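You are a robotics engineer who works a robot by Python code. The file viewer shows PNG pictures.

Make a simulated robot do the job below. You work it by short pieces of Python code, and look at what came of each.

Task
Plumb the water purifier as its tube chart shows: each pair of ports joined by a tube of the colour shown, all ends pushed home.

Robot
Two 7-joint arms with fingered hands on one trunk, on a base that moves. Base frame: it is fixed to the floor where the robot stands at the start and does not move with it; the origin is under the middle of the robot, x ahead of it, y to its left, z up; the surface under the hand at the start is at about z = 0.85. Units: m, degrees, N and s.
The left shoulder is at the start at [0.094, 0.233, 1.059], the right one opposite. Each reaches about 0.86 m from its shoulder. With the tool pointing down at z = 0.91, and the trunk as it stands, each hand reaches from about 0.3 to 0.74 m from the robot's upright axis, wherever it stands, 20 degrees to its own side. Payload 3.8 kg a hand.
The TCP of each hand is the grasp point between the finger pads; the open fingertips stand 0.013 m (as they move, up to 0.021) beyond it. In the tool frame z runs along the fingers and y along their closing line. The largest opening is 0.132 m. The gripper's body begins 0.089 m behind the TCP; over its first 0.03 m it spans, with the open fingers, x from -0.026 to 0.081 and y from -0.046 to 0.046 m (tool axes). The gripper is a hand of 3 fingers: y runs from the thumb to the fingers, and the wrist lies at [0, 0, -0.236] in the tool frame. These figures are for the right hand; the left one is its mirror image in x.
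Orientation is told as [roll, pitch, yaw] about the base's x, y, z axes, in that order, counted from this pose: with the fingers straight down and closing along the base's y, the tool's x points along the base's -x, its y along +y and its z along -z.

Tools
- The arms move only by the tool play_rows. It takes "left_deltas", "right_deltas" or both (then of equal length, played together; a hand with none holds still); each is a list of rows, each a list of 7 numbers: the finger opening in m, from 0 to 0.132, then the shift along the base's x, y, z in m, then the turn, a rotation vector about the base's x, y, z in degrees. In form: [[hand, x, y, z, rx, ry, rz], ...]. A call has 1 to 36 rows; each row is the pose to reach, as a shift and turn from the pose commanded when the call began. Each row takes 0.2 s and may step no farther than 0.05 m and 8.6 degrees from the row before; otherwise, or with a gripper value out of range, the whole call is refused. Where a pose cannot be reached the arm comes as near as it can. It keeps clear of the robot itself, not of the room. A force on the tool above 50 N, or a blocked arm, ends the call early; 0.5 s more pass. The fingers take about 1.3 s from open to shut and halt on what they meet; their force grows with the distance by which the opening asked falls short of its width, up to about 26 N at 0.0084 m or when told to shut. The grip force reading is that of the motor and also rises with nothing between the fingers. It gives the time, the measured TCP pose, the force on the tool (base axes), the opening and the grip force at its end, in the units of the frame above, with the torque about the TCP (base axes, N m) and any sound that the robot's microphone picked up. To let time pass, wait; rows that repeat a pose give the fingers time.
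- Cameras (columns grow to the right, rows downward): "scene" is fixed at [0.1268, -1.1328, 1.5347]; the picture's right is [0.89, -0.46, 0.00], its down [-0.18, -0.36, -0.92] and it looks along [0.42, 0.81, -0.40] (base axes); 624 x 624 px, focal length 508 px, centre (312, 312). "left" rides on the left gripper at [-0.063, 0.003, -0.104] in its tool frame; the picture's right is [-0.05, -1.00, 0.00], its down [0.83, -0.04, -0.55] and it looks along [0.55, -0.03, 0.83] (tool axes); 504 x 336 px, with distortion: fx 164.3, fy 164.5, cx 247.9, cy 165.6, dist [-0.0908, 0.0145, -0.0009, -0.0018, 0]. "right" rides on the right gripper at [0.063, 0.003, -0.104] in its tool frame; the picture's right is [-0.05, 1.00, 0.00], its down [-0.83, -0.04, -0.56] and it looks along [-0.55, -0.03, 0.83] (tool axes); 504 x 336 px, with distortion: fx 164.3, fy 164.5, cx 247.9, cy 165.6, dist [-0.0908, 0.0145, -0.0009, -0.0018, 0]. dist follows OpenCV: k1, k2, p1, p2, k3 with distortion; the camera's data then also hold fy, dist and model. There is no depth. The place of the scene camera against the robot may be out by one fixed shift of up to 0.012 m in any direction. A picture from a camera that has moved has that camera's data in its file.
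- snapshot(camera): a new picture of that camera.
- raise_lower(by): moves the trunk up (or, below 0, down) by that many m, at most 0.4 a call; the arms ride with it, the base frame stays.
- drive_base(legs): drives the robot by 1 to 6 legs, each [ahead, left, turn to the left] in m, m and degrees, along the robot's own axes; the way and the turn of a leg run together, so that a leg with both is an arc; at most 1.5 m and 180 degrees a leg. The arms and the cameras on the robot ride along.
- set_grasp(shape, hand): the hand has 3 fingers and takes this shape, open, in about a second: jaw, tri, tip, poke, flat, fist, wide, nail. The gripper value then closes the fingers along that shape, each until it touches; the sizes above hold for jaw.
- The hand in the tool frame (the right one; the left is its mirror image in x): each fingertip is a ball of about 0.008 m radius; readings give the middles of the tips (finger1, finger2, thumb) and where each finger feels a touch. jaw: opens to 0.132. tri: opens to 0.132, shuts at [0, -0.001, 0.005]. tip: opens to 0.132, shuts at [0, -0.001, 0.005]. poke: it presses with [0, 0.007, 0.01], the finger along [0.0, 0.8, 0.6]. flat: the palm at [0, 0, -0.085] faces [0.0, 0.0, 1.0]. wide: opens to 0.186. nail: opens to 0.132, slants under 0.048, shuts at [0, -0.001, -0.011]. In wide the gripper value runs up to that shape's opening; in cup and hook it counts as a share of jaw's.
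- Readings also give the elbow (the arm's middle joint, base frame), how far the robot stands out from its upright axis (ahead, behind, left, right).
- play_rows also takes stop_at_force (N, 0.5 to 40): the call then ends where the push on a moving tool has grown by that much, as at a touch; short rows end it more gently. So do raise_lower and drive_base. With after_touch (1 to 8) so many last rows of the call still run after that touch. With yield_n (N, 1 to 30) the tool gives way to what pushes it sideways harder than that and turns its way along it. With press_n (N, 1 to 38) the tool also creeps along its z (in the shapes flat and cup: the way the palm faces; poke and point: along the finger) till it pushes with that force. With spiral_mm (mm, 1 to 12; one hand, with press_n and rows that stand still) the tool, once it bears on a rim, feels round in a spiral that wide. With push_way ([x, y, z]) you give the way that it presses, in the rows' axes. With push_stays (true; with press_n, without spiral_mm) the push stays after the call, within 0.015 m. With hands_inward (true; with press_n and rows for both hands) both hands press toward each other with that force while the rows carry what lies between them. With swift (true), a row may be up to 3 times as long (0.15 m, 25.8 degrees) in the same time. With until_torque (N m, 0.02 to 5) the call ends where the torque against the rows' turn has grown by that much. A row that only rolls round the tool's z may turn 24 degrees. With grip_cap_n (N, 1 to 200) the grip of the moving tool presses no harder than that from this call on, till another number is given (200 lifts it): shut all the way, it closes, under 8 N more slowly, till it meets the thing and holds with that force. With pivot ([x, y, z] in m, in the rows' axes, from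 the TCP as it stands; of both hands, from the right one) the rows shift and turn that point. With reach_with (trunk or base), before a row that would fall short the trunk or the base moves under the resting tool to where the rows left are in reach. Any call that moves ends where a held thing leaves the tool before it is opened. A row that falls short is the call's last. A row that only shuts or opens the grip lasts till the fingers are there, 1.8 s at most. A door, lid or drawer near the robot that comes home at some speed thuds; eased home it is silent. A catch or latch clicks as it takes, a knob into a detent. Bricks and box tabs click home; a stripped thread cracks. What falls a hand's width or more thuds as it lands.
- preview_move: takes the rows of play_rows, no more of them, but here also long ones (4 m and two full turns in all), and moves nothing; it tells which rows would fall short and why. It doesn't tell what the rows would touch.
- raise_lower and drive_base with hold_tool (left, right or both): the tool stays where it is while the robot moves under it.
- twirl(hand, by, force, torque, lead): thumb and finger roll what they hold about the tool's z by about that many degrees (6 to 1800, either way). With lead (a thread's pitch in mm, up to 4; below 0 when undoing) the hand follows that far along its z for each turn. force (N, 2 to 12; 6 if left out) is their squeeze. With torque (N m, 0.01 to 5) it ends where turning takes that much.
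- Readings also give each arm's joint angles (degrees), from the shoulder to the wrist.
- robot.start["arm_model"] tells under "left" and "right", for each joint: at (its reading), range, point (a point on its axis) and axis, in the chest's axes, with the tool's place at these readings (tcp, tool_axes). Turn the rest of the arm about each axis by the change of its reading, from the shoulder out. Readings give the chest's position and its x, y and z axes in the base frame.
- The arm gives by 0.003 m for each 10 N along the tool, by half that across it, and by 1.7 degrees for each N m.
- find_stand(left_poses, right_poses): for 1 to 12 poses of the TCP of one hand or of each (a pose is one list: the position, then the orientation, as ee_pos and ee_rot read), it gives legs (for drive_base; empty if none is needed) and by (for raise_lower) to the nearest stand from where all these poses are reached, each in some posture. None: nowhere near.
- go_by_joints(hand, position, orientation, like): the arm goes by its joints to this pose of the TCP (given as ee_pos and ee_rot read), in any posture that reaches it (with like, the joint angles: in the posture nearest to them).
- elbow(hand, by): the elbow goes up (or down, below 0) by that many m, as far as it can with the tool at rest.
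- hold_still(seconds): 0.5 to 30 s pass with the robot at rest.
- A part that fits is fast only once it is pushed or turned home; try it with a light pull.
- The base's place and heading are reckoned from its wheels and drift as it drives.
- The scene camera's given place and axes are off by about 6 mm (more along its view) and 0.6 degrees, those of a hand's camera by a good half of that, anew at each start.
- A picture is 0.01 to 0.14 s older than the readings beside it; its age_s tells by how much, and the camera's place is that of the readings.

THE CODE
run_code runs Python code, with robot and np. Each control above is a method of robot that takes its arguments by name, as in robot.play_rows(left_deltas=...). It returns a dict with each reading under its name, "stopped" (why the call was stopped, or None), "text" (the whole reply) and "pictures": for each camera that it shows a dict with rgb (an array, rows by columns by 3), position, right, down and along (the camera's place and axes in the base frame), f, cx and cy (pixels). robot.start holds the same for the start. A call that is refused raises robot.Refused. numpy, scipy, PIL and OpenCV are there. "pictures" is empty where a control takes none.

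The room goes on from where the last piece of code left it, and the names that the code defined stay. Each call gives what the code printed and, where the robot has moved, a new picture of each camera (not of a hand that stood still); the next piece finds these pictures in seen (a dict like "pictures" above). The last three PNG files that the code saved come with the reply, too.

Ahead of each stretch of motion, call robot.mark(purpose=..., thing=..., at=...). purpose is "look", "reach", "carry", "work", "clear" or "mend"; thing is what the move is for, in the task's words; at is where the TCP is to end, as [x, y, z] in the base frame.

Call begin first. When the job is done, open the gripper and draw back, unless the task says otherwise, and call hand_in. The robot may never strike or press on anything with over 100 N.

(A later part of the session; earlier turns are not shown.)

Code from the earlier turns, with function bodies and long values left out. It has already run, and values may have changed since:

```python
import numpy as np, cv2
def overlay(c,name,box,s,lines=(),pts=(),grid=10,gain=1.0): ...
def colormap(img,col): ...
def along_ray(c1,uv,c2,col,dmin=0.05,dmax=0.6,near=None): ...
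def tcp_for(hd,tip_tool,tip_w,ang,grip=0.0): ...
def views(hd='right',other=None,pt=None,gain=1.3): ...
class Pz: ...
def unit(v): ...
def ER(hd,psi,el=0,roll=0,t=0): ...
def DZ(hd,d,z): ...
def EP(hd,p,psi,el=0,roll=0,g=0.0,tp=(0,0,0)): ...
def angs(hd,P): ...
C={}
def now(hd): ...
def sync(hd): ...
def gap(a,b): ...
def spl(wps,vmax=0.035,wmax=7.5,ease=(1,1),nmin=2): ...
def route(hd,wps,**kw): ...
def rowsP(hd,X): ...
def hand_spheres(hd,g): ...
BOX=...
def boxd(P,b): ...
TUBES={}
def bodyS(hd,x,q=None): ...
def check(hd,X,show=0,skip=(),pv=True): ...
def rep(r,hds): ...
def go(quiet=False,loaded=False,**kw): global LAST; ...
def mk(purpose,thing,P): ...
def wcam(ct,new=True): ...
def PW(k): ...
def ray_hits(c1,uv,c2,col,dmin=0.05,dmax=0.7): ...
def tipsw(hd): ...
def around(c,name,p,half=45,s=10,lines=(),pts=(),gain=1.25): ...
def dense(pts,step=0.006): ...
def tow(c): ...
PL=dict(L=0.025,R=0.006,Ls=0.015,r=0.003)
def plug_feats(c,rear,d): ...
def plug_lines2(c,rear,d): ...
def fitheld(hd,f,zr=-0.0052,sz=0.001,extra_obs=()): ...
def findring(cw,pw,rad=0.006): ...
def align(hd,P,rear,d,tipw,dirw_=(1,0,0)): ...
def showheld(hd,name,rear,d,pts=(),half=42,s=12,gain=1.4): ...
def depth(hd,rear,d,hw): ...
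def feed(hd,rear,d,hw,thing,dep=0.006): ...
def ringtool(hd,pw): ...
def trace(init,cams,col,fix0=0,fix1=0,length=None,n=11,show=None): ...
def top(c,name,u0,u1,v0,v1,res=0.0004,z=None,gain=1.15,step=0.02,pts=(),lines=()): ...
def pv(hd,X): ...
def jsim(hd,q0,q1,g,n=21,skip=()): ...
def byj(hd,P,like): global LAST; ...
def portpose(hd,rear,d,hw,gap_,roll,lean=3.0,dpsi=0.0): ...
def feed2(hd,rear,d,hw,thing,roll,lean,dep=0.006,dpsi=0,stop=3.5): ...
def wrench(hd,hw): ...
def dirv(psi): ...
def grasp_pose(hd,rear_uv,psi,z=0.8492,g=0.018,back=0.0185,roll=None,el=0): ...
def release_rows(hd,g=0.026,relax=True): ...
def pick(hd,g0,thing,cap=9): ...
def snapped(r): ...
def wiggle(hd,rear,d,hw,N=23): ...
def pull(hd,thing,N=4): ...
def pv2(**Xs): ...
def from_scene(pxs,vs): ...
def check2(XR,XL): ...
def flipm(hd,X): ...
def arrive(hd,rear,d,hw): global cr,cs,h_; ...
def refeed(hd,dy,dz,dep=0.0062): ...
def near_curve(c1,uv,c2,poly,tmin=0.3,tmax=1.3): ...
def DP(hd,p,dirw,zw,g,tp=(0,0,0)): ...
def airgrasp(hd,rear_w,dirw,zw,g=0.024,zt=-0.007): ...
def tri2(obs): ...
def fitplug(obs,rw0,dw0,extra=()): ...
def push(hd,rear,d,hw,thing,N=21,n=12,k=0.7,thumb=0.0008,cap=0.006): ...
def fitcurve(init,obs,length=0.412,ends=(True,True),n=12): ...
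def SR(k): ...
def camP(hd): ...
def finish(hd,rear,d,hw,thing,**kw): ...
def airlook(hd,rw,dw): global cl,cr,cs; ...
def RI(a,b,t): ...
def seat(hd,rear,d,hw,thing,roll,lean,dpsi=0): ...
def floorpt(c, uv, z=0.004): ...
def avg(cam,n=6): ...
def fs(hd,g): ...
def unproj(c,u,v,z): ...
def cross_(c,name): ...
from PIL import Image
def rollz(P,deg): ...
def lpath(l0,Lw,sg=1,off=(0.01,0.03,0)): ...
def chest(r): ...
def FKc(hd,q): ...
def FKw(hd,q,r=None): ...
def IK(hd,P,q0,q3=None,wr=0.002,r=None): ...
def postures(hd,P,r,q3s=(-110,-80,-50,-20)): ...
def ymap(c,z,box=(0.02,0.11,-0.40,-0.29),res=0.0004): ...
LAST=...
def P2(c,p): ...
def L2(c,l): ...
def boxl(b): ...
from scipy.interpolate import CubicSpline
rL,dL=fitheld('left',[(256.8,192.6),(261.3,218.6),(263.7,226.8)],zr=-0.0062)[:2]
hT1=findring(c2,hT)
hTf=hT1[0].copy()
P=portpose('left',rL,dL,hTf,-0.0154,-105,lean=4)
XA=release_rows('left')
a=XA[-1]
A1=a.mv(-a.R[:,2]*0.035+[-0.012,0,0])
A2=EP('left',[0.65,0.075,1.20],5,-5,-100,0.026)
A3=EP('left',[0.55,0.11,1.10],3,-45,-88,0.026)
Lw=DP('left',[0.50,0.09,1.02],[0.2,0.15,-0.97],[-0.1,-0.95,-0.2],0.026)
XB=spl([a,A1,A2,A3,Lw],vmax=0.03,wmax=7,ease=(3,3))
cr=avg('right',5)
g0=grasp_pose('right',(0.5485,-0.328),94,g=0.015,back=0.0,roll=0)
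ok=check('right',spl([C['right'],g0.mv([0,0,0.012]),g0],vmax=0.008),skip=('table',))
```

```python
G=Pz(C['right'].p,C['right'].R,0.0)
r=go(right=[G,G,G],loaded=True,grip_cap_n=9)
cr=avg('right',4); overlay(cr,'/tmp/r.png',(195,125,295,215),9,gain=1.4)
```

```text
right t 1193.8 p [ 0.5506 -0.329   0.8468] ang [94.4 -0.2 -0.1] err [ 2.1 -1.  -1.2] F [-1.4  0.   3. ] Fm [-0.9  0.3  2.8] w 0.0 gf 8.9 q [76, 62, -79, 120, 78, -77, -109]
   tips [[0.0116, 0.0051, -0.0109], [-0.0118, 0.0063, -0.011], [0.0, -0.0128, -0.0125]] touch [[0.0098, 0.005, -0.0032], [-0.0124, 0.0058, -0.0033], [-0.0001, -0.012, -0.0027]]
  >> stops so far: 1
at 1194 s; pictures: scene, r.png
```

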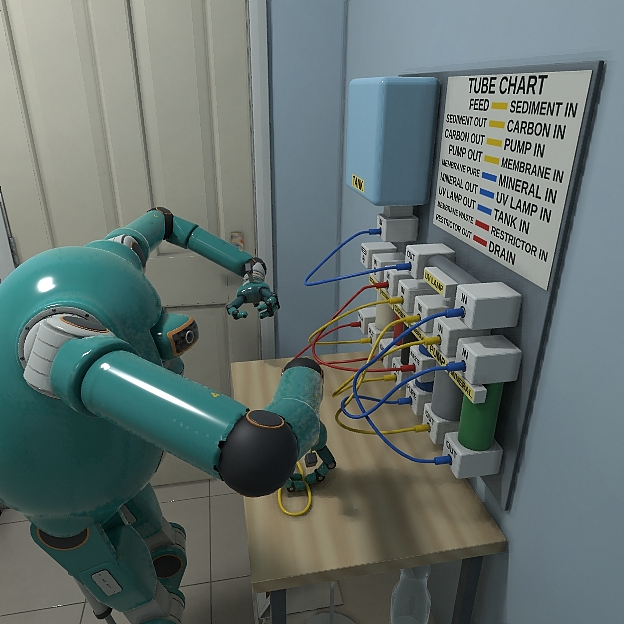

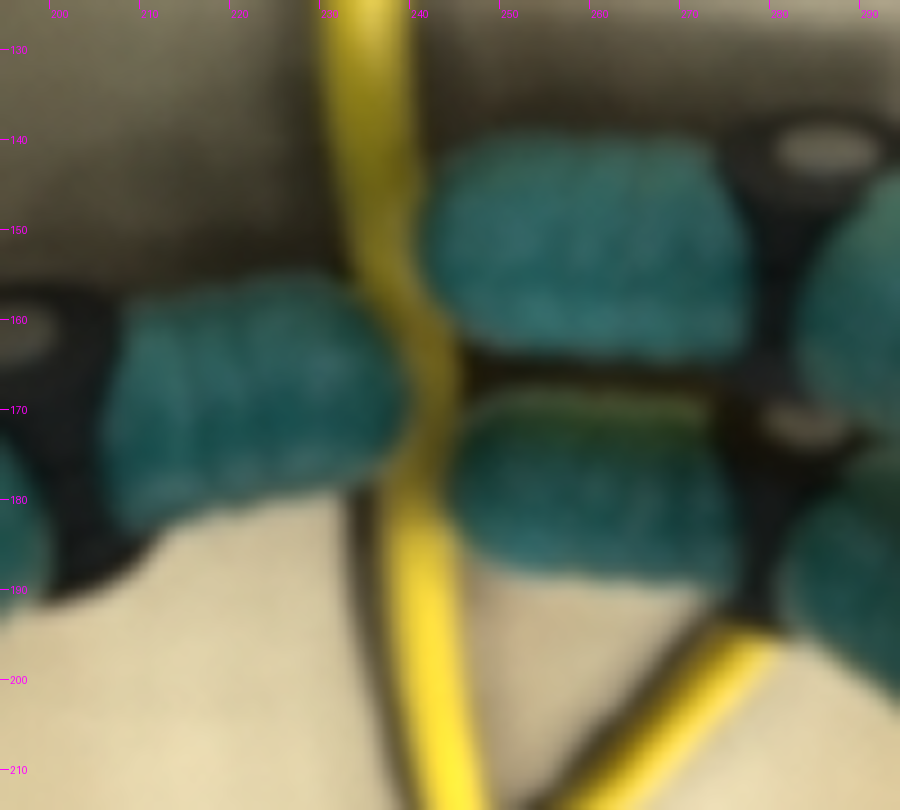

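```python
C['right']=Pz(now('right').p,C['right'].R,0.0); a=C['right']
XA=[a.mv([0,0,0.004]),a.mv([-0.001,0,0.012]),a.mv([-0.004,0.002,0.024])]
Wp=[XA[-1],EP('right',[0.525,-0.305,0.93],92,0,0,0),EP('right',[0.512,-0.235,1.05],84,0,0,0),EP('right',[0.50,-0.16,1.16],72,0,4,0),EP('right',[0.497,-0.10,1.225],60,0,8,0)]
XB=spl(Wp,vmax=0.025,ease=(1,5))
ok=check('right',XA+XB,skip=('table',)); flipm('right',XA+XB); check2(XA+XB,[C['left']]*len(XA+XB))
if ok:
    mk('carry','yellow tube: lift it to the left hand',Wp[-1])
    r=go(right=XA+XB,loaded=True)
    robot.snapshot(camera='left')
    cl=avg('left',4); Image.fromarray(cl['rgb'].astype(np.uint8)).resize((1008,672),Image.LANCZOS).save('/tmp/l.png')
```

```text
right rows 22 margin 16 ikerr 0.0 q end [129, 37, -69, 89, 130, -98, -64] {'table': (0.003, 0, 9), 'Y1': (0.01, 1, 28), 'B3': (0.029, 1, 34)}
   every row is in reach
flip margin 47 at 5
arm gap min 0.254 at 20
right t 1198.6 p [ 0.4966 -0.0997  1.2244] ang [59.8  0.4  8.1] err [-0.4  0.3 -0.6] F [-0.4 -0.2 -0.4] Fm  w 0.0 gf 9.2 q [124, 36, -62, 89, 126, -102, -59]
   tips [[0.0116, 0.0051, -0.0109], [-0.0111, 0.0044, -0.0105], [0.0, -0.0128, -0.0125]] touch None
  >> stops so far: 1
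at 1200 s; pictures: scene, right, l.png
```

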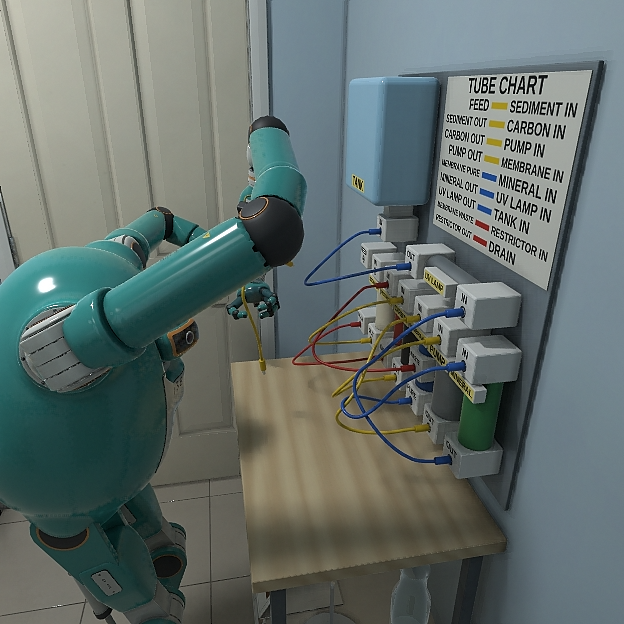

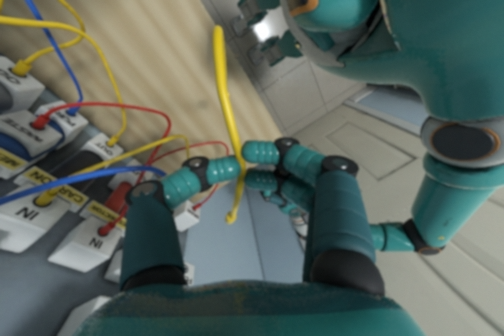

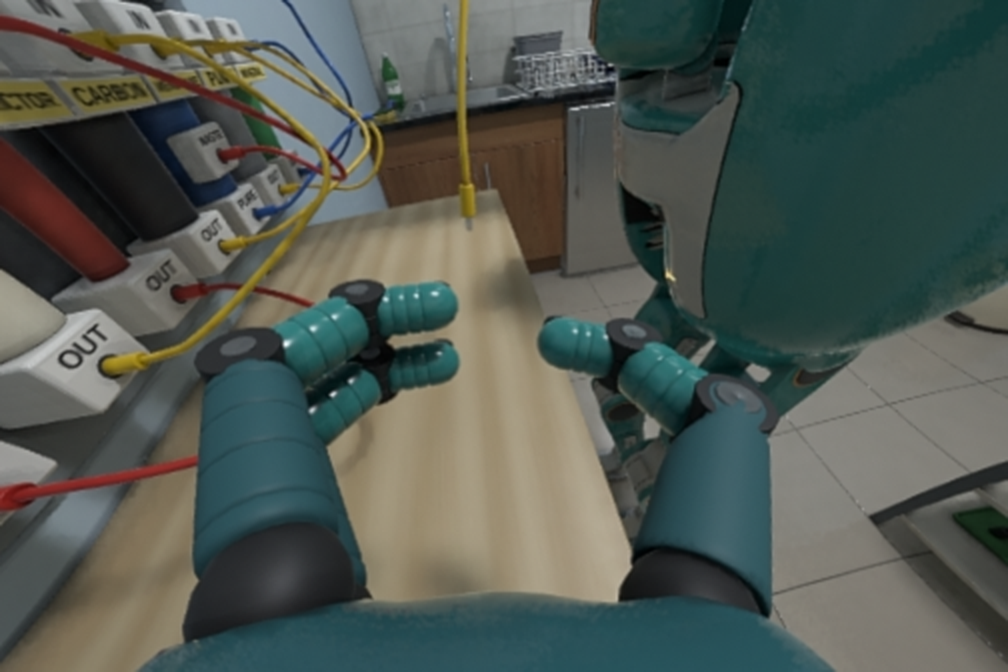

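```python
cl=avg('left',6); cs=avg('scene',4); cr=avg('right',5)
overlay(cl,'/tmp/l.png',(210,70,260,125),14,gain=1.2)
overlay(cs,'/tmp/s.png',(240,335,285,385),15,gain=1.2)
p0,e=tri2([(cl,(233.5,92.5)),(cs,(262,360))]); print(p0,e,P2(cr,p0))
overlay(cr,'/tmp/r.png',(190,10,270,235),4,gain=1.2,pts=[P2(cr,p0)])
```

```text
[ 0.4975 -0.1102  1.0035] [[-0.4, 0.0], [-0.5, 0.1]] [225.3208  93.6524]
at 1200 s; pictures: l.png, s.png, r.png
```

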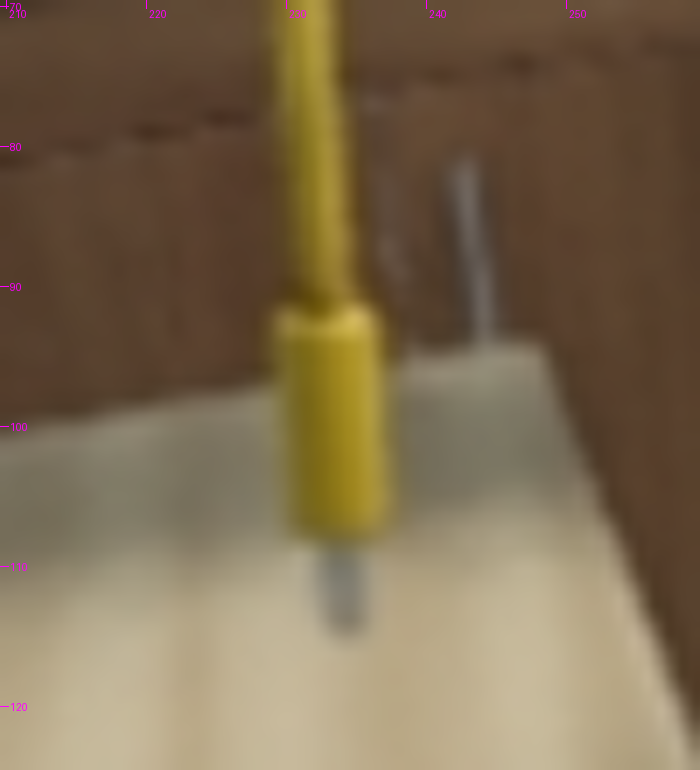

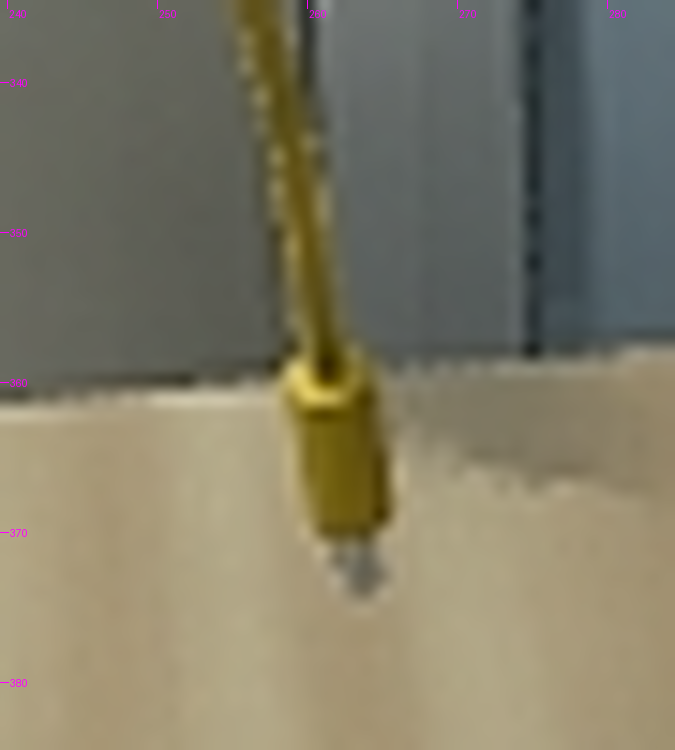

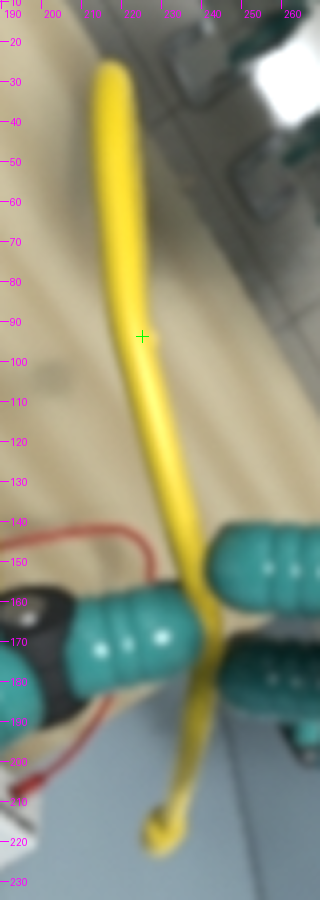

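```python
off=np.array([0.6,0.0])
out=fitplug([(cl,[(233.0,93.0),(233.7,108.3),(234.3,115.0)],0.5)],p0,unit([0.1,0.1,-0.98]),
   extra=[(cs,0,np.array([261.5,359.7])+off,0.5),(cs,PL['L'],np.array([263.0,369.0])+off,0.6),(cs,0.0409,np.array([263.7,373.6])+off,0.8)])
rw,dw=out[0],out[1]
overlay(cr,'/tmp/r.png',(205,70,250,115),16,gain=1.2,lines=plug_lines2(cr,rw,dw))
ga=airgrasp('left',rw,unit(dw+[0.02,0.06,0]),[-0.1,-0.97,-0.15]); print(ga.p,ga.tool(rw),ga.g,np.round(ga.R,2))
C['left']=Pz(now('left').p,C['left'].R,C['left'].g)
pre=ga.mv(-ga.R[:,2]*0.05)
XL=spl([C['left'],pre,ga],vmax=0.026,ease=(2,4)); print(len(XL),check('left',XL)); flipm('left',XL)
```

```text
plug rear [ 0.4982 -0.1098  1.0045] dir [ 0.12  0.11 -0.99] sd [0.7 1.3 0.5 2.  2.6] res [-0.7 -0.2  0.  -0.6 -0.2  0.9 -0.7 -0.4 -0.4 -0.1  0.1  1.1  0.   0.   0.1  0.  -0.1]
[ 0.495  -0.1198  1.0213] [ 0.0185  0.     -0.007 ] 0.024 [[ 0.14  0.99 -0.1 ]
 [ 0.17 -0.12 -0.98]
 [-0.98  0.12 -0.19]]
left rows 10 margin 17 ikerr 0.0 q end [80, 76, -93, 127, 14, 28, 138] {}
   every row is in reach
10 True
flip margin 16 at 0
at 1200 s; pictures: scene, r.png
```

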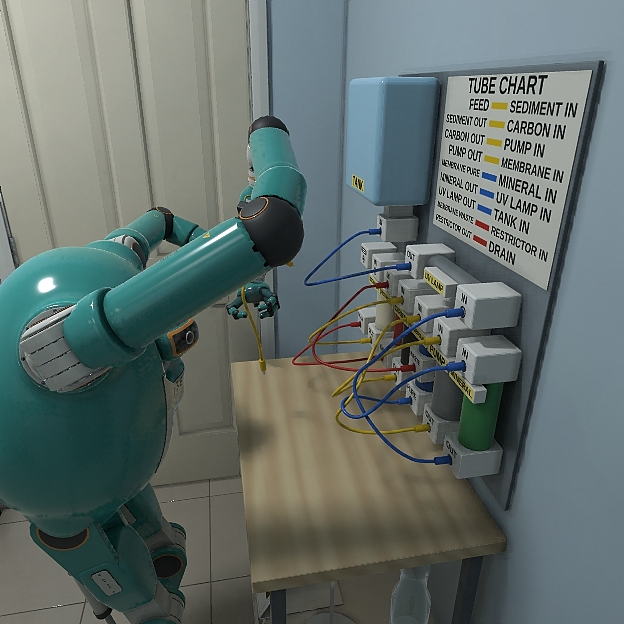

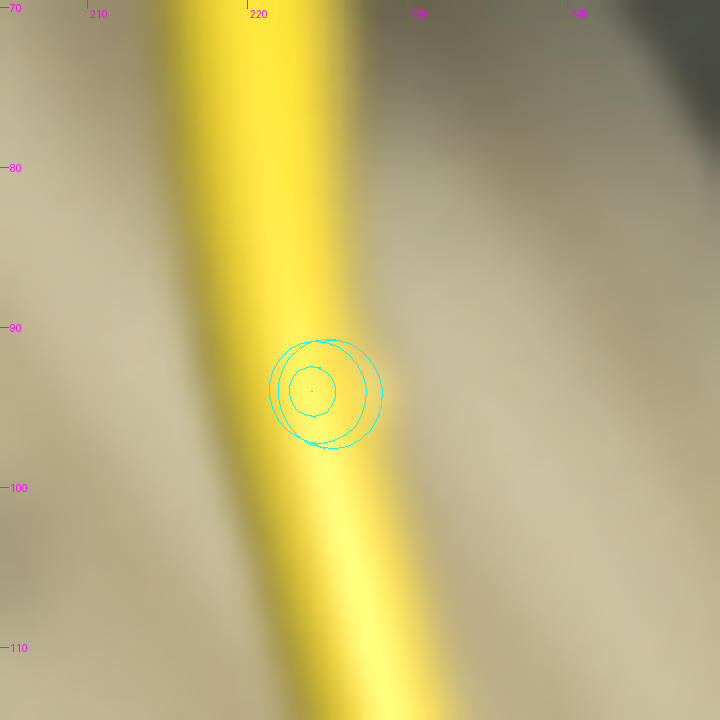

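```python
mk('reach','yellow tube: free end',ga)
r=go(left=XL,loaded=True)
c1=avg('left',5); c2=avg('scene',3); c3=avg('right',4); P=now('left')
overlay(c1,'/tmp/l.png',(200,135,290,235),9,gain=1.3,lines=plug_lines2(c1,rw,dw))
T=np.array(LAST['left_fingertips']); tw=[P.at(t) for t in T]
overlay(c2,'/tmp/s.png',(230,320,295,385),11,gain=1.3,pts=[P2(c2,p)-off for p in tw])
overlay(c3,'/tmp/r.png',(190,65,260,135),10,gain=1.3,lines=plug_lines2(c3,rw,dw),pts=[P2(c3,p) for p in tw])
print(P.tool(rw))
```

```text
left t 1202.4 p [ 0.4941 -0.1192  1.0198] ang [ 51.3 -77.7 -32.3] err [-0.8  0.6 -1.4] F [ 0.2 -0.  -0.3] Fm  w 0.0252 gf 0.0 q [63, 75, -73, 126, -8, 28, 159]
  >> stops so far: 1
[ 0.0171  0.0011 -0.0068]
at 1202 s; pictures: scene, left, l.png, s.png, r.png
```

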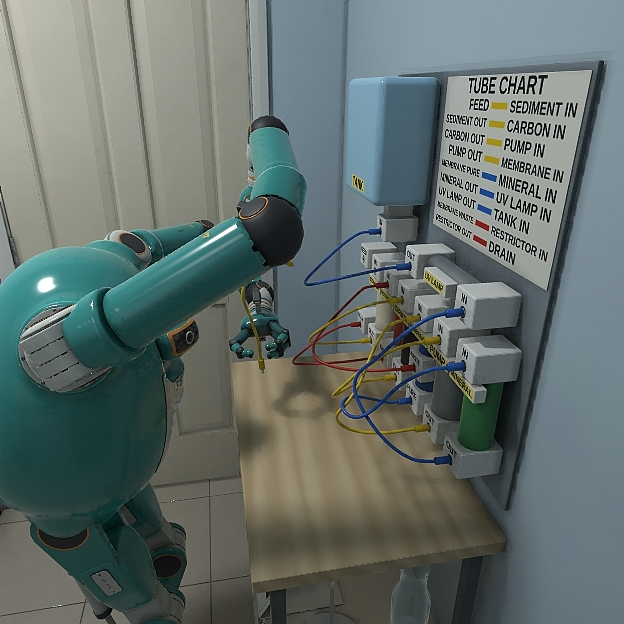

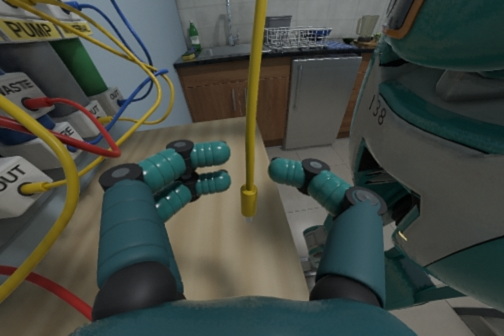

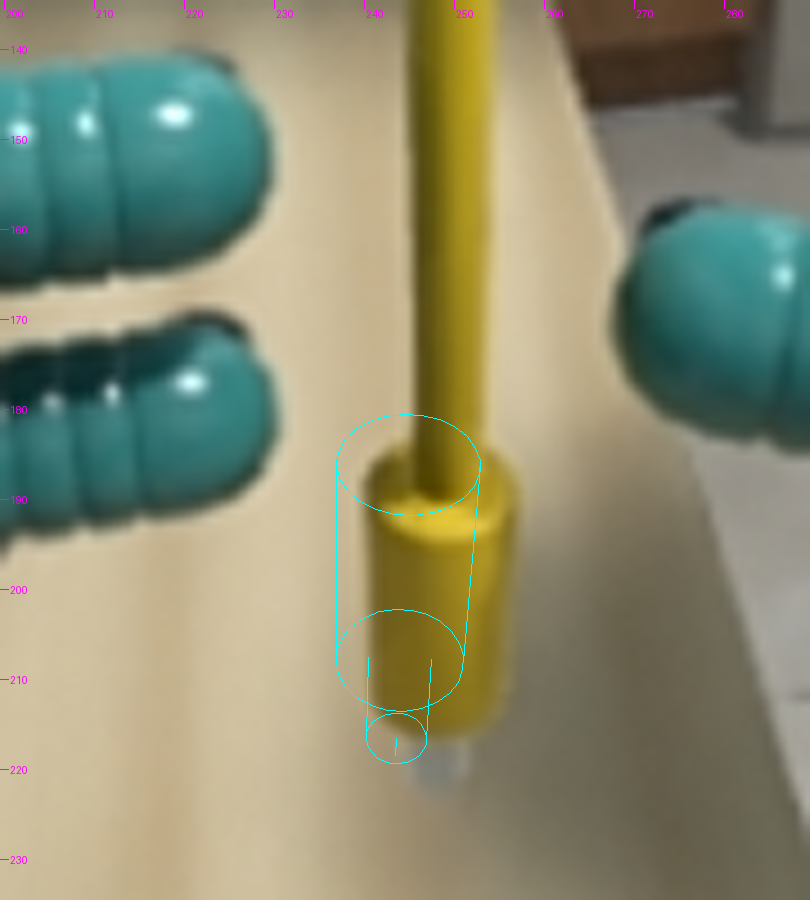

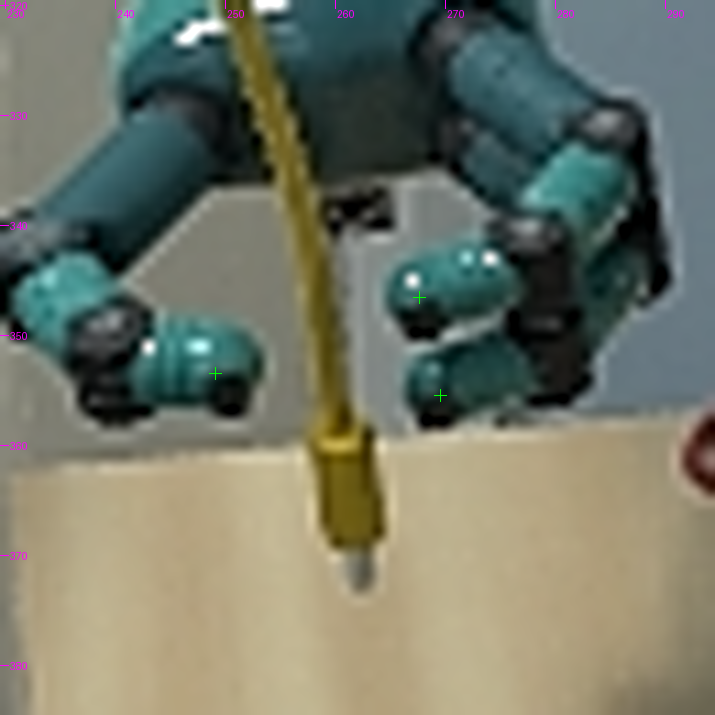

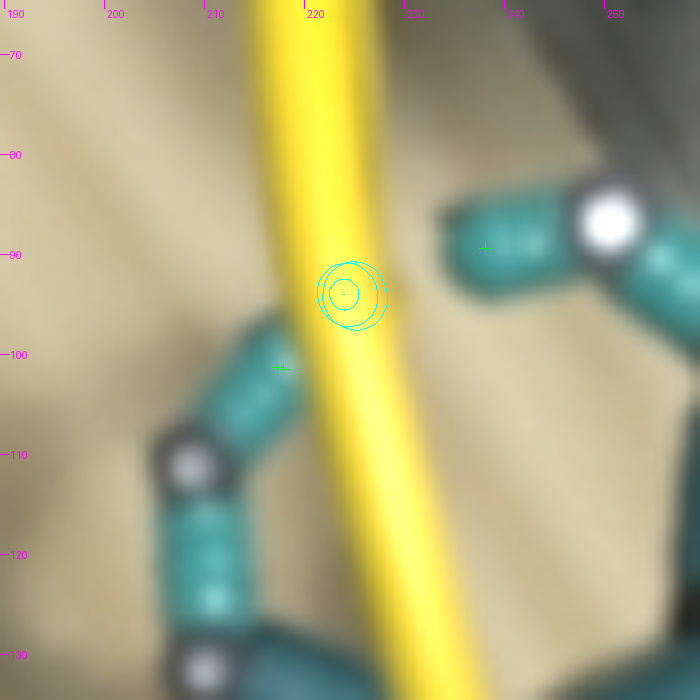

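```python
out=fitplug([(c1,[(248.5,194.5),(248.0,216.8),(248.0,222.8)],0.5)],rw,dw,
   extra=[(c3,0,(226.6,94.5),0.8),(c2,0,np.array([260.6,359.2])+off,0.7),(c2,PL['L'],np.array([261.8,368.2])+off,0.7)])
rw2,dw2=out[0],out[1]; e=P.tool(rw2)-np.array([0.0183,-0.001,-0.008]); print(P.tool(rw2),e,P.R.T@dw2)
e=np.clip(e,-0.0015,0.0015); e[2]=max(e[2],-0.0007)
G=Pz(P.p+P.R@e,C['left'].R,0.024)
G1=Pz(G.p,G.R,0.012); G2=Pz(G.p,G.R,0.0)
r=go(left=[G1,G2,G2,G2,G2,G2],loaded=True,grip_cap_n=9)
c1=avg('left',5); overlay(c1,'/tmp/l.png',(215,140,295,235),9,gain=1.3)
```

```text
plug rear [ 0.496  -0.1072  1.0042] dir [ 0.09  0.13 -0.99] sd [0.4 0.6 0.8 0.8 0.9] res [-0.4  0.1  0.  -0.5 -0.1  0.4  0.4  0.2 -0.9 -0.1 -0.8  0.4 -0.1  0.1 -0.  -0.1  0. ]
[ 0.0175 -0.0014 -0.0091] [-0.0008 -0.0004 -0.0011] [ 0.998  -0.0446  0.0445]
left t 1204.3 p [ 0.4943 -0.1189  1.0205] ang [ 51.4 -77.6 -32.1] err [ 0.6 -0.4 -0.2] F [-0.9  0.1  0.8] Fm [0.  0.  0.2] w 0.0002 gf 4.4 q [64, 75, -75, 126, -6, 28, 156]
   tips [[-0.0123, 0.007, -0.0099], [0.0123, 0.0059, -0.0099], [0.0002, -0.0121, -0.0119]] touch None
  >> stops so far: 1
at 1204 s; pictures: scene, left, l.png
```

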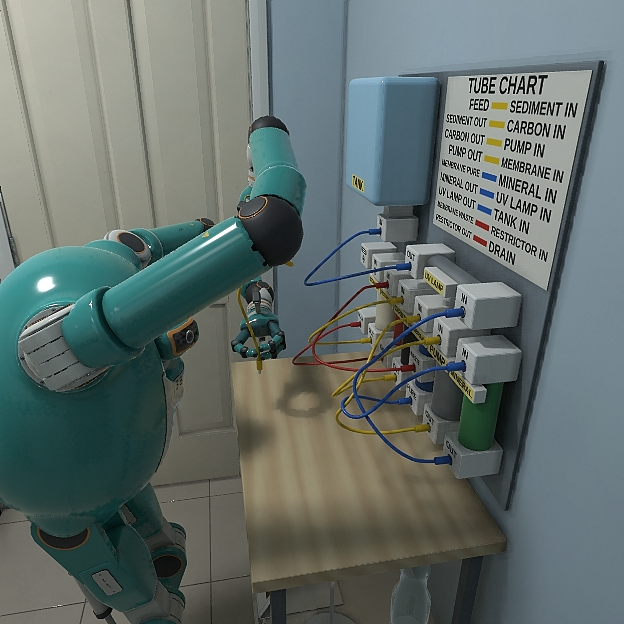

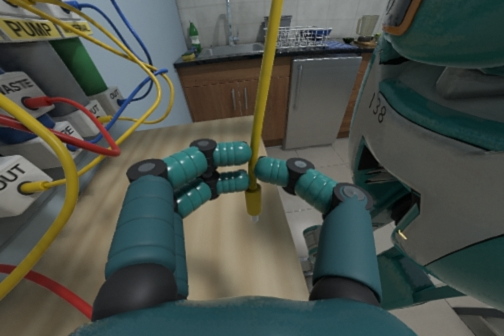

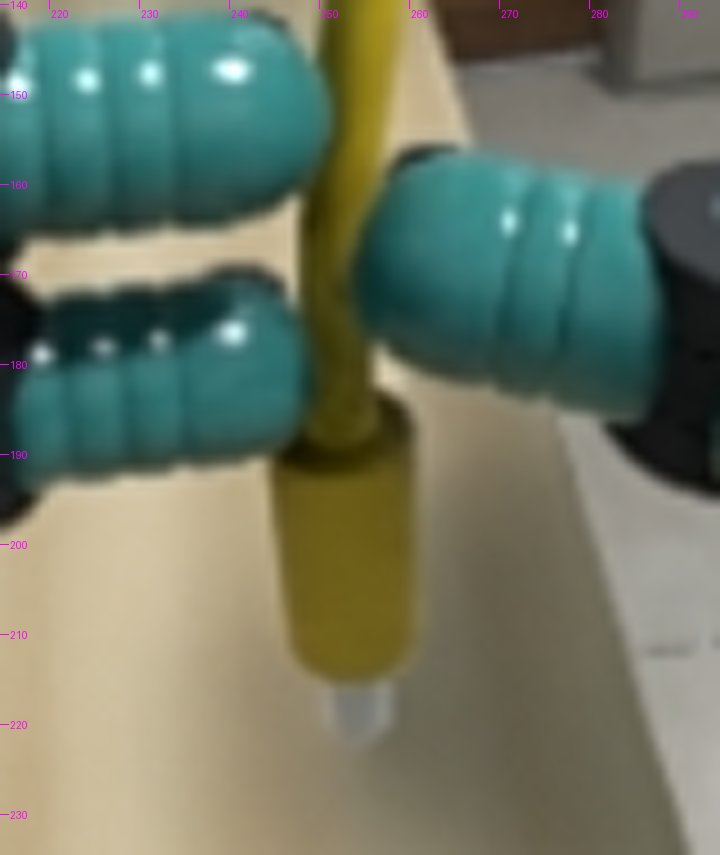

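```python
b2p=np.array([[0.752,-0.200,1.228],[0.70,-0.195,1.215],[0.63,-0.175,1.19],[0.585,-0.125,1.175],[0.615,-0.07,1.185],[0.68,-0.03,1.228],[0.752,-0.017,1.249]])
def curve(b,n=40):
    sb=np.r_[0,np.cumsum(np.linalg.norm(np.diff(b,axis=0),axis=1))]; return CubicSpline(sb,b)(np.linspace(0,sb[-1],n))
TUBES['B2']=curve(b2p); print(np.linalg.norm(np.diff(TUBES['B2'],axis=0),axis=1).sum())
cs=avg('scene',2); cr=avg('right',3)
overlay(cs,'/tmp/s.png',(270,200,430,400),5,gain=1.2,lines=[L2(cs,TUBES[k]) for k in ('B2','Y3','R1','R2')])
overlay(cr,'/tmp/r.png',(0,60,260,320),4,gain=1.2,lines=[L2(cr,TUBES[k]) for k in ('B2','Y3','R1','R2')])
rL,dL=fitheld('left',[(252.6,192.3),(253.8,215.4),(254.2,222.4)],zr=-0.008)[:2]
```

```text
0.4340640400184797
held: rear [16.4 -4.3 -8. ] yaw,pitch [-6.1  0.7] tip [57.1 -8.6 -7.5] res [-0.   0.   0.  -0.1 -0.   0.1 -0.   0.1]
at 1204 s; pictures: s.png, r.png
```

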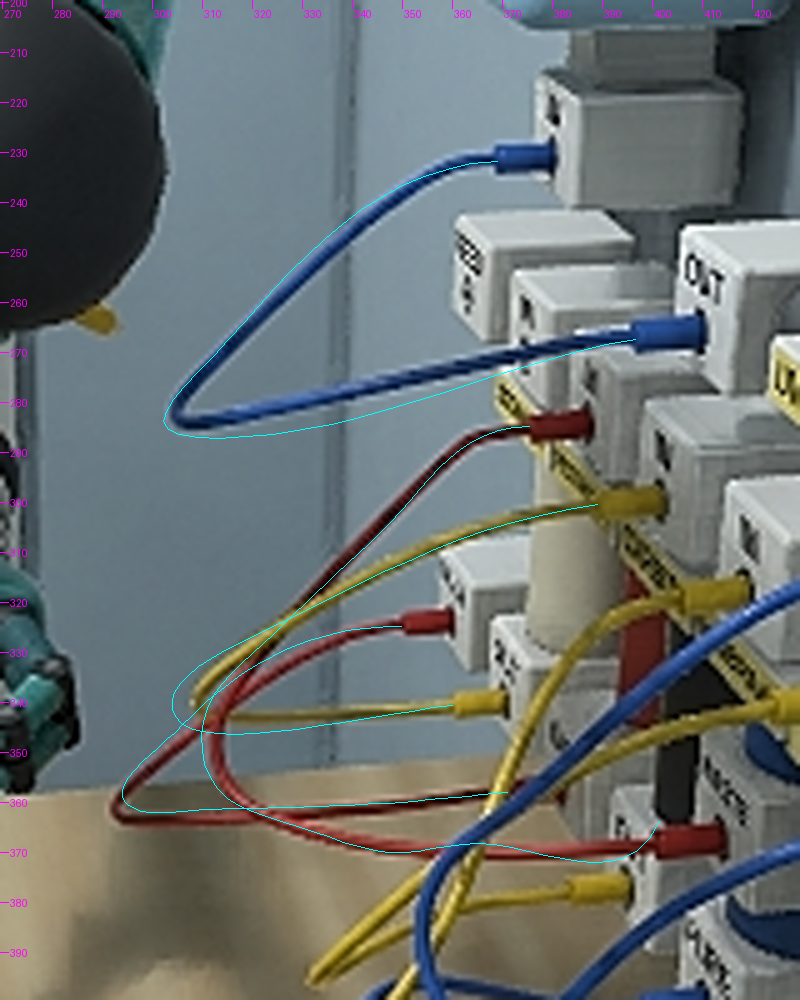

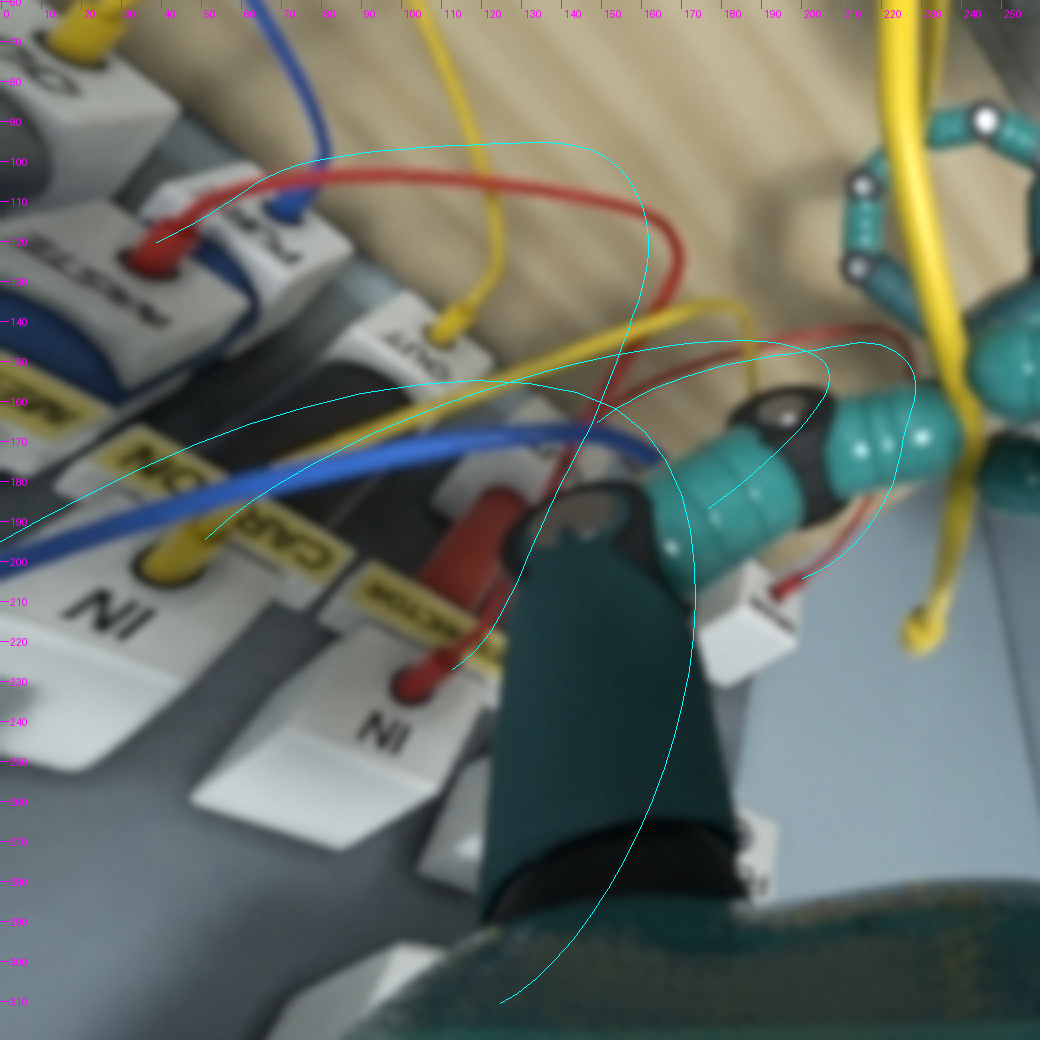

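```python
p2,e=tri2([(cr,(229.3,217.5)),(cs,(288.5,263))]); print(p2,e,now('right').tool(p2))
p2t=now('right').tool(p2)
for hd in ('left','right'): C[hd]=Pz(now(hd).p,C[hd].R,0.0)
hS=PW('sed_in')+[0,-0.005,0.0015]; hF=PW('feed')+[0,-0.005,0.0015]
rLg=np.array([0.0175,-0.0055,-0.007]); dLg=unit([1,-0.15,0.0])
PLf=portpose('left',rLg,dLg,hS,0.02,-75,lean=4); print(PLf.p,angs('left',PLf))
l0=C['left']; a=C['right']
Wl=[l0,DP('left',[0.505,-0.06,1.05],[0.55,0.1,-0.83],[-0.05,-0.95,-0.2],0),DP('left',[0.545,-0.01,1.11],[0.9,0.05,-0.4],[0,-0.95,-0.25],0),PLf.mv([-0.06,0.004,-0.003]),PLf]
Wr=[a,EP('right',[0.49,-0.055,1.255],78,14,2,0),EP('right',[0.51,0.005,1.275],95,24,-5,0),EP('right',[0.56,0.05,1.268],100,25,-10,0),EP('right',[0.585,0.062,1.262],100,25,-10,0)]
def sync(Wa,Wb,n):
    def samp(Wp):
        X=[Wp[0]]+spl(Wp,vmax=0.002,wmax=0.6,ease=(0,0)); idx=[int(np.argmin([np.linalg.norm(x.p-w.p) for x in X])) for w in Wp]
        return X,idx
    Xa,ia=samp(Wa); Xb,ib=samp(Wb); T=np.array(ia)/ia[-1]
    s=np.linspace(0,1,n+1)[1:]; s=0.55*s+0.45*(3*s*s-2*s**3)
    from scipy.interpolate import PchipInterpolator as PC
    return [Xa[int(round(x*ia[-1]))] for x in s],[Xb[int(round(float(PC(T,ib)(x))))] for x in s]
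XL,XR=sync(Wl,Wr,22)
check('left',XL); check('right',XR); check2(XR,XL); flipm('left',XL); flipm('right',XR)
print('pad dist',[round(float(np.linalg.norm(x.at([0.02,0,-0.008])-y.at([-0.02,0,-0.008]))),3) for x,y in zip(XR,XL)])
def dleft(p,L):
    pts=[(L.at([-0.063,0,-0.104]),0.028),(L.at([0,0,-0.12]),0.046),(L.at([0,0,-0.18]),0.04),(L.at([0,0.055,-0.04]),0.022),(L.at([0,0.045,-0.08]),0.022),(L.at([0,-0.055,-0.04]),0.012)]
    return min(np.linalg.norm(p-q)-r_ for q,r_ in pts)
print('plug2 clear',[round(float(dleft(x.at(p2t)+[0,0,-0.01],y)),3) for x,y in zip(XR,XL)])
```

```text
[ 0.5721 -0.0145  1.1861] [[-0.1, 0.2], [-0.2, 0.1]] [-0.1114 -0.0278  0.0354]
[ 0.6998 -0.0083  1.1502] [  1.6397   9.2731 -74.8345]
left rows 22 margin 18 ikerr 0.0 q end [83, 75, -70, 86, -11, 57, 88] {}
   every row is in reach
right rows 22 margin 14 ikerr 0.0 q end [125, 18, -56, 63, 106, -87, -108] {}
   every row is in reach
arm gap min 0.071 at 16
flip margin 19 at 10
flip margin 71 at 3
pad dist [0.192, 0.194, 0.194, 0.195, 0.193, 0.192, 0.188, 0.183, 0.176, 0.168, 0.159, 0.152, 0.145, 0.139, 0.135, 0.134, 0.134, 0.138, 0.14, 0.144, 0.147, 0.151]
plug2 clear [0.083, 0.087, 0.091, 0.096, 0.101, 0.105, 0.106, 0.108, 0.106, 0.104, 0.101, 0.092, 0.081, 0.071, 0.064, 0.061, 0.059, 0.062, 0.065, 0.069, 0.073, 0.077]
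at 1204 s; pictures: scene
```

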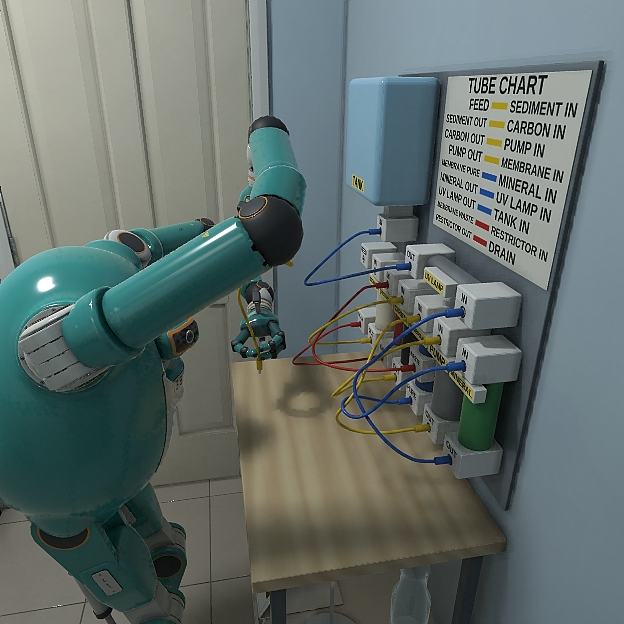

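```python
mk('carry','yellow tube: SEDIMENT IN',PLf)
r=go(left=[l0]+XL,right=[a]+XR,loaded=True)
c2=avg('left',6); c1=avg('right',5); cs=avg('scene',3)
hS1=findring(c2,hS); print(hS1)
overlay(c2,'/tmp/l2.png',(232,172,282,250),12,gain=1.4,pts=[P2(c2,hS1[0])])
overlay(cs,'/tmp/s.png',(300,215,400,305),9,gain=1.2)
```

```text
left t 1209.4 p [ 0.6997 -0.0086  1.1505] ang [  1.5   8.9 -75. ] err [-0.1 -0.3  0.3] F [-0.7 -0.2 -0.6] Fm  w 0.0002 gf 8.9 q [71, 71, -50, 86, -24, 60, 98]
   tips [[-0.0116, 0.0061, -0.0103], [0.0123, 0.0059, -0.0099], [-0.0002, -0.0111, -0.0113]] touch None
right t 1209.4 p [0.5861 0.0609 1.2625] ang [99.6 25.2 -9.8] err [ 1.1 -1.1  0.5] F [ 0.   0.2 -1.4] Fm  w 0.0 gf 8.7 q [124, 18, -55, 63, 104, -88, -107]
   tips [[0.0116, 0.0051, -0.0109], [-0.0111, 0.0044, -0.0105], [0.0, -0.0128, -0.0125]] touch None
  >> stops so far: 1
(array([0.7782, 0.0034, 1.1495]), np.float64(0.5766457850883968))
at 1210 s; pictures: scene, right, left, l2.png, s.png
```

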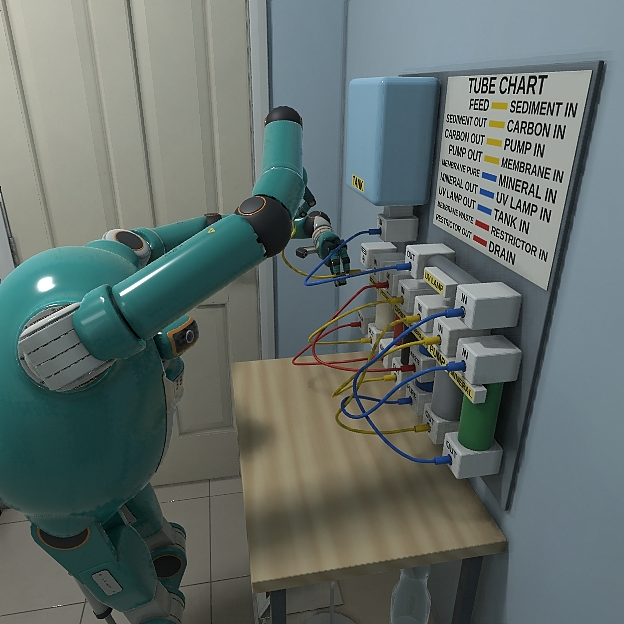

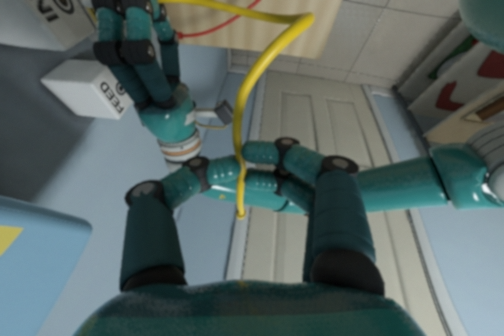

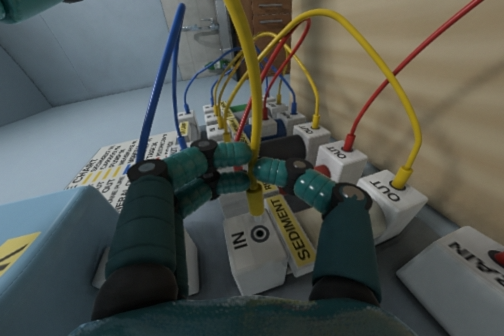

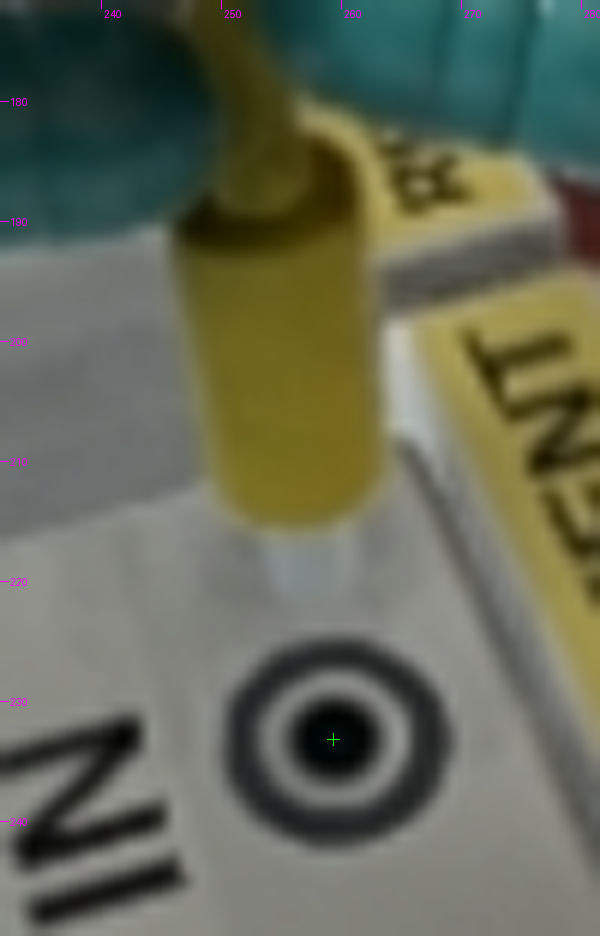

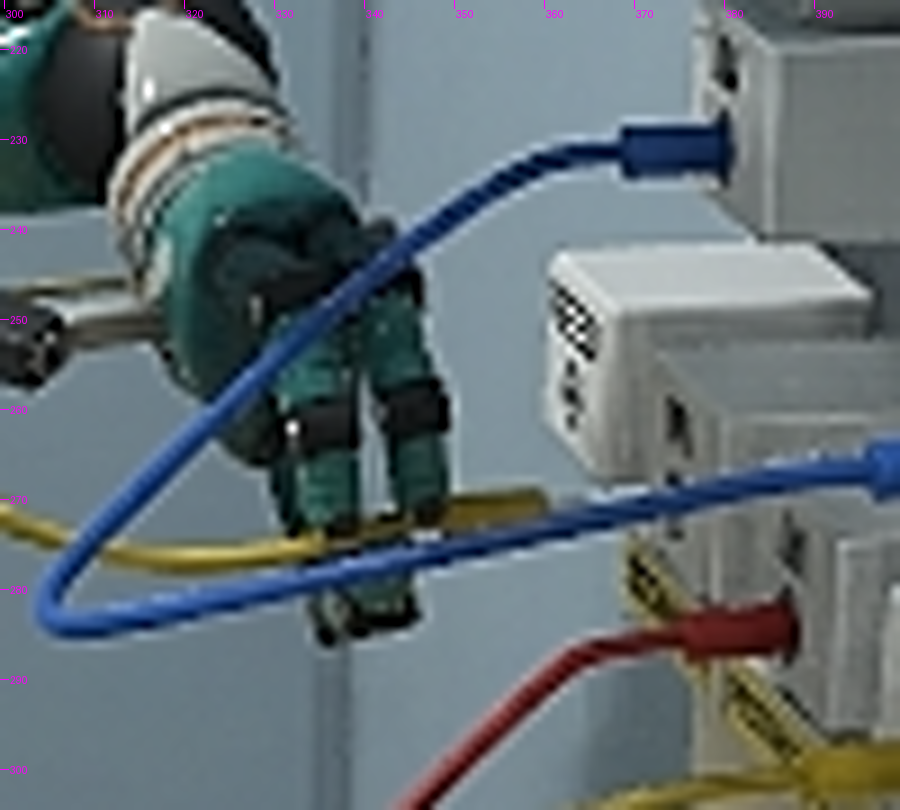

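```python
offS=P2(cs,hS1[0])-np.array([374.3,270.7]); print(offS)
rL,dL=fitheld('left',[(254.0,192.2),(256.5,216.0),(257.7,222.7)],zr=-0.008,sz=0.001,extra_obs=[(cs,PL['L'],np.array([359.7,271.5])+offS,0.6)])[:2]
PLn=now('left'); C['left']=Pz(PLn.p,C['left'].R,0.0)
overlay(cs,'/tmp/s.png',(335,255,385,290),18,gain=1.3,lines=[[q-offS for q in l] for l in plug_lines2(cs,PLn.at(rL),PLn.R@dL)],pts=[P2(cs,hS1[0])-offS])
overlay(c2,'/tmp/l2.png',(232,172,282,250),12,gain=1.4,lines=plug_lines2(c2,PLn.at(rL),PLn.R@dL))
P=portpose('left',rL,dL,hS1[0],-0.0154,-75,lean=4); print(P.p,angs('left',P))
X=spl([C['left'],P.mv([-0.02,0,0]),P.mv([0.005,0,0])],vmax=0.01); X.append(Pz(P.p,P.R,0.026))
ok=check('left',X)
```

```text
[0.7221 0.3182]
held: rear [17.  -5.1 -7.6] yaw,pitch [-9.1 -0.3] tip [ 57.4 -11.6  -7.8] res [-0.1  0.4  0.4 -0.7 -0.3  0.4  0.4 -0.  -0.5 -0.3]
[ 0.7358 -0.0087  1.1487] [  1.4816   9.8479 -74.8083]
left rows 7 margin 51 ikerr 0.0 q end [77, 66, -56, 75, -22, 63, 94] {'unit': (-0.001, 5, 39), 'tin': (0.021, 5, 2)}
   every row is in reach
at 1210 s; pictures: scene, s.png, l2.png
```

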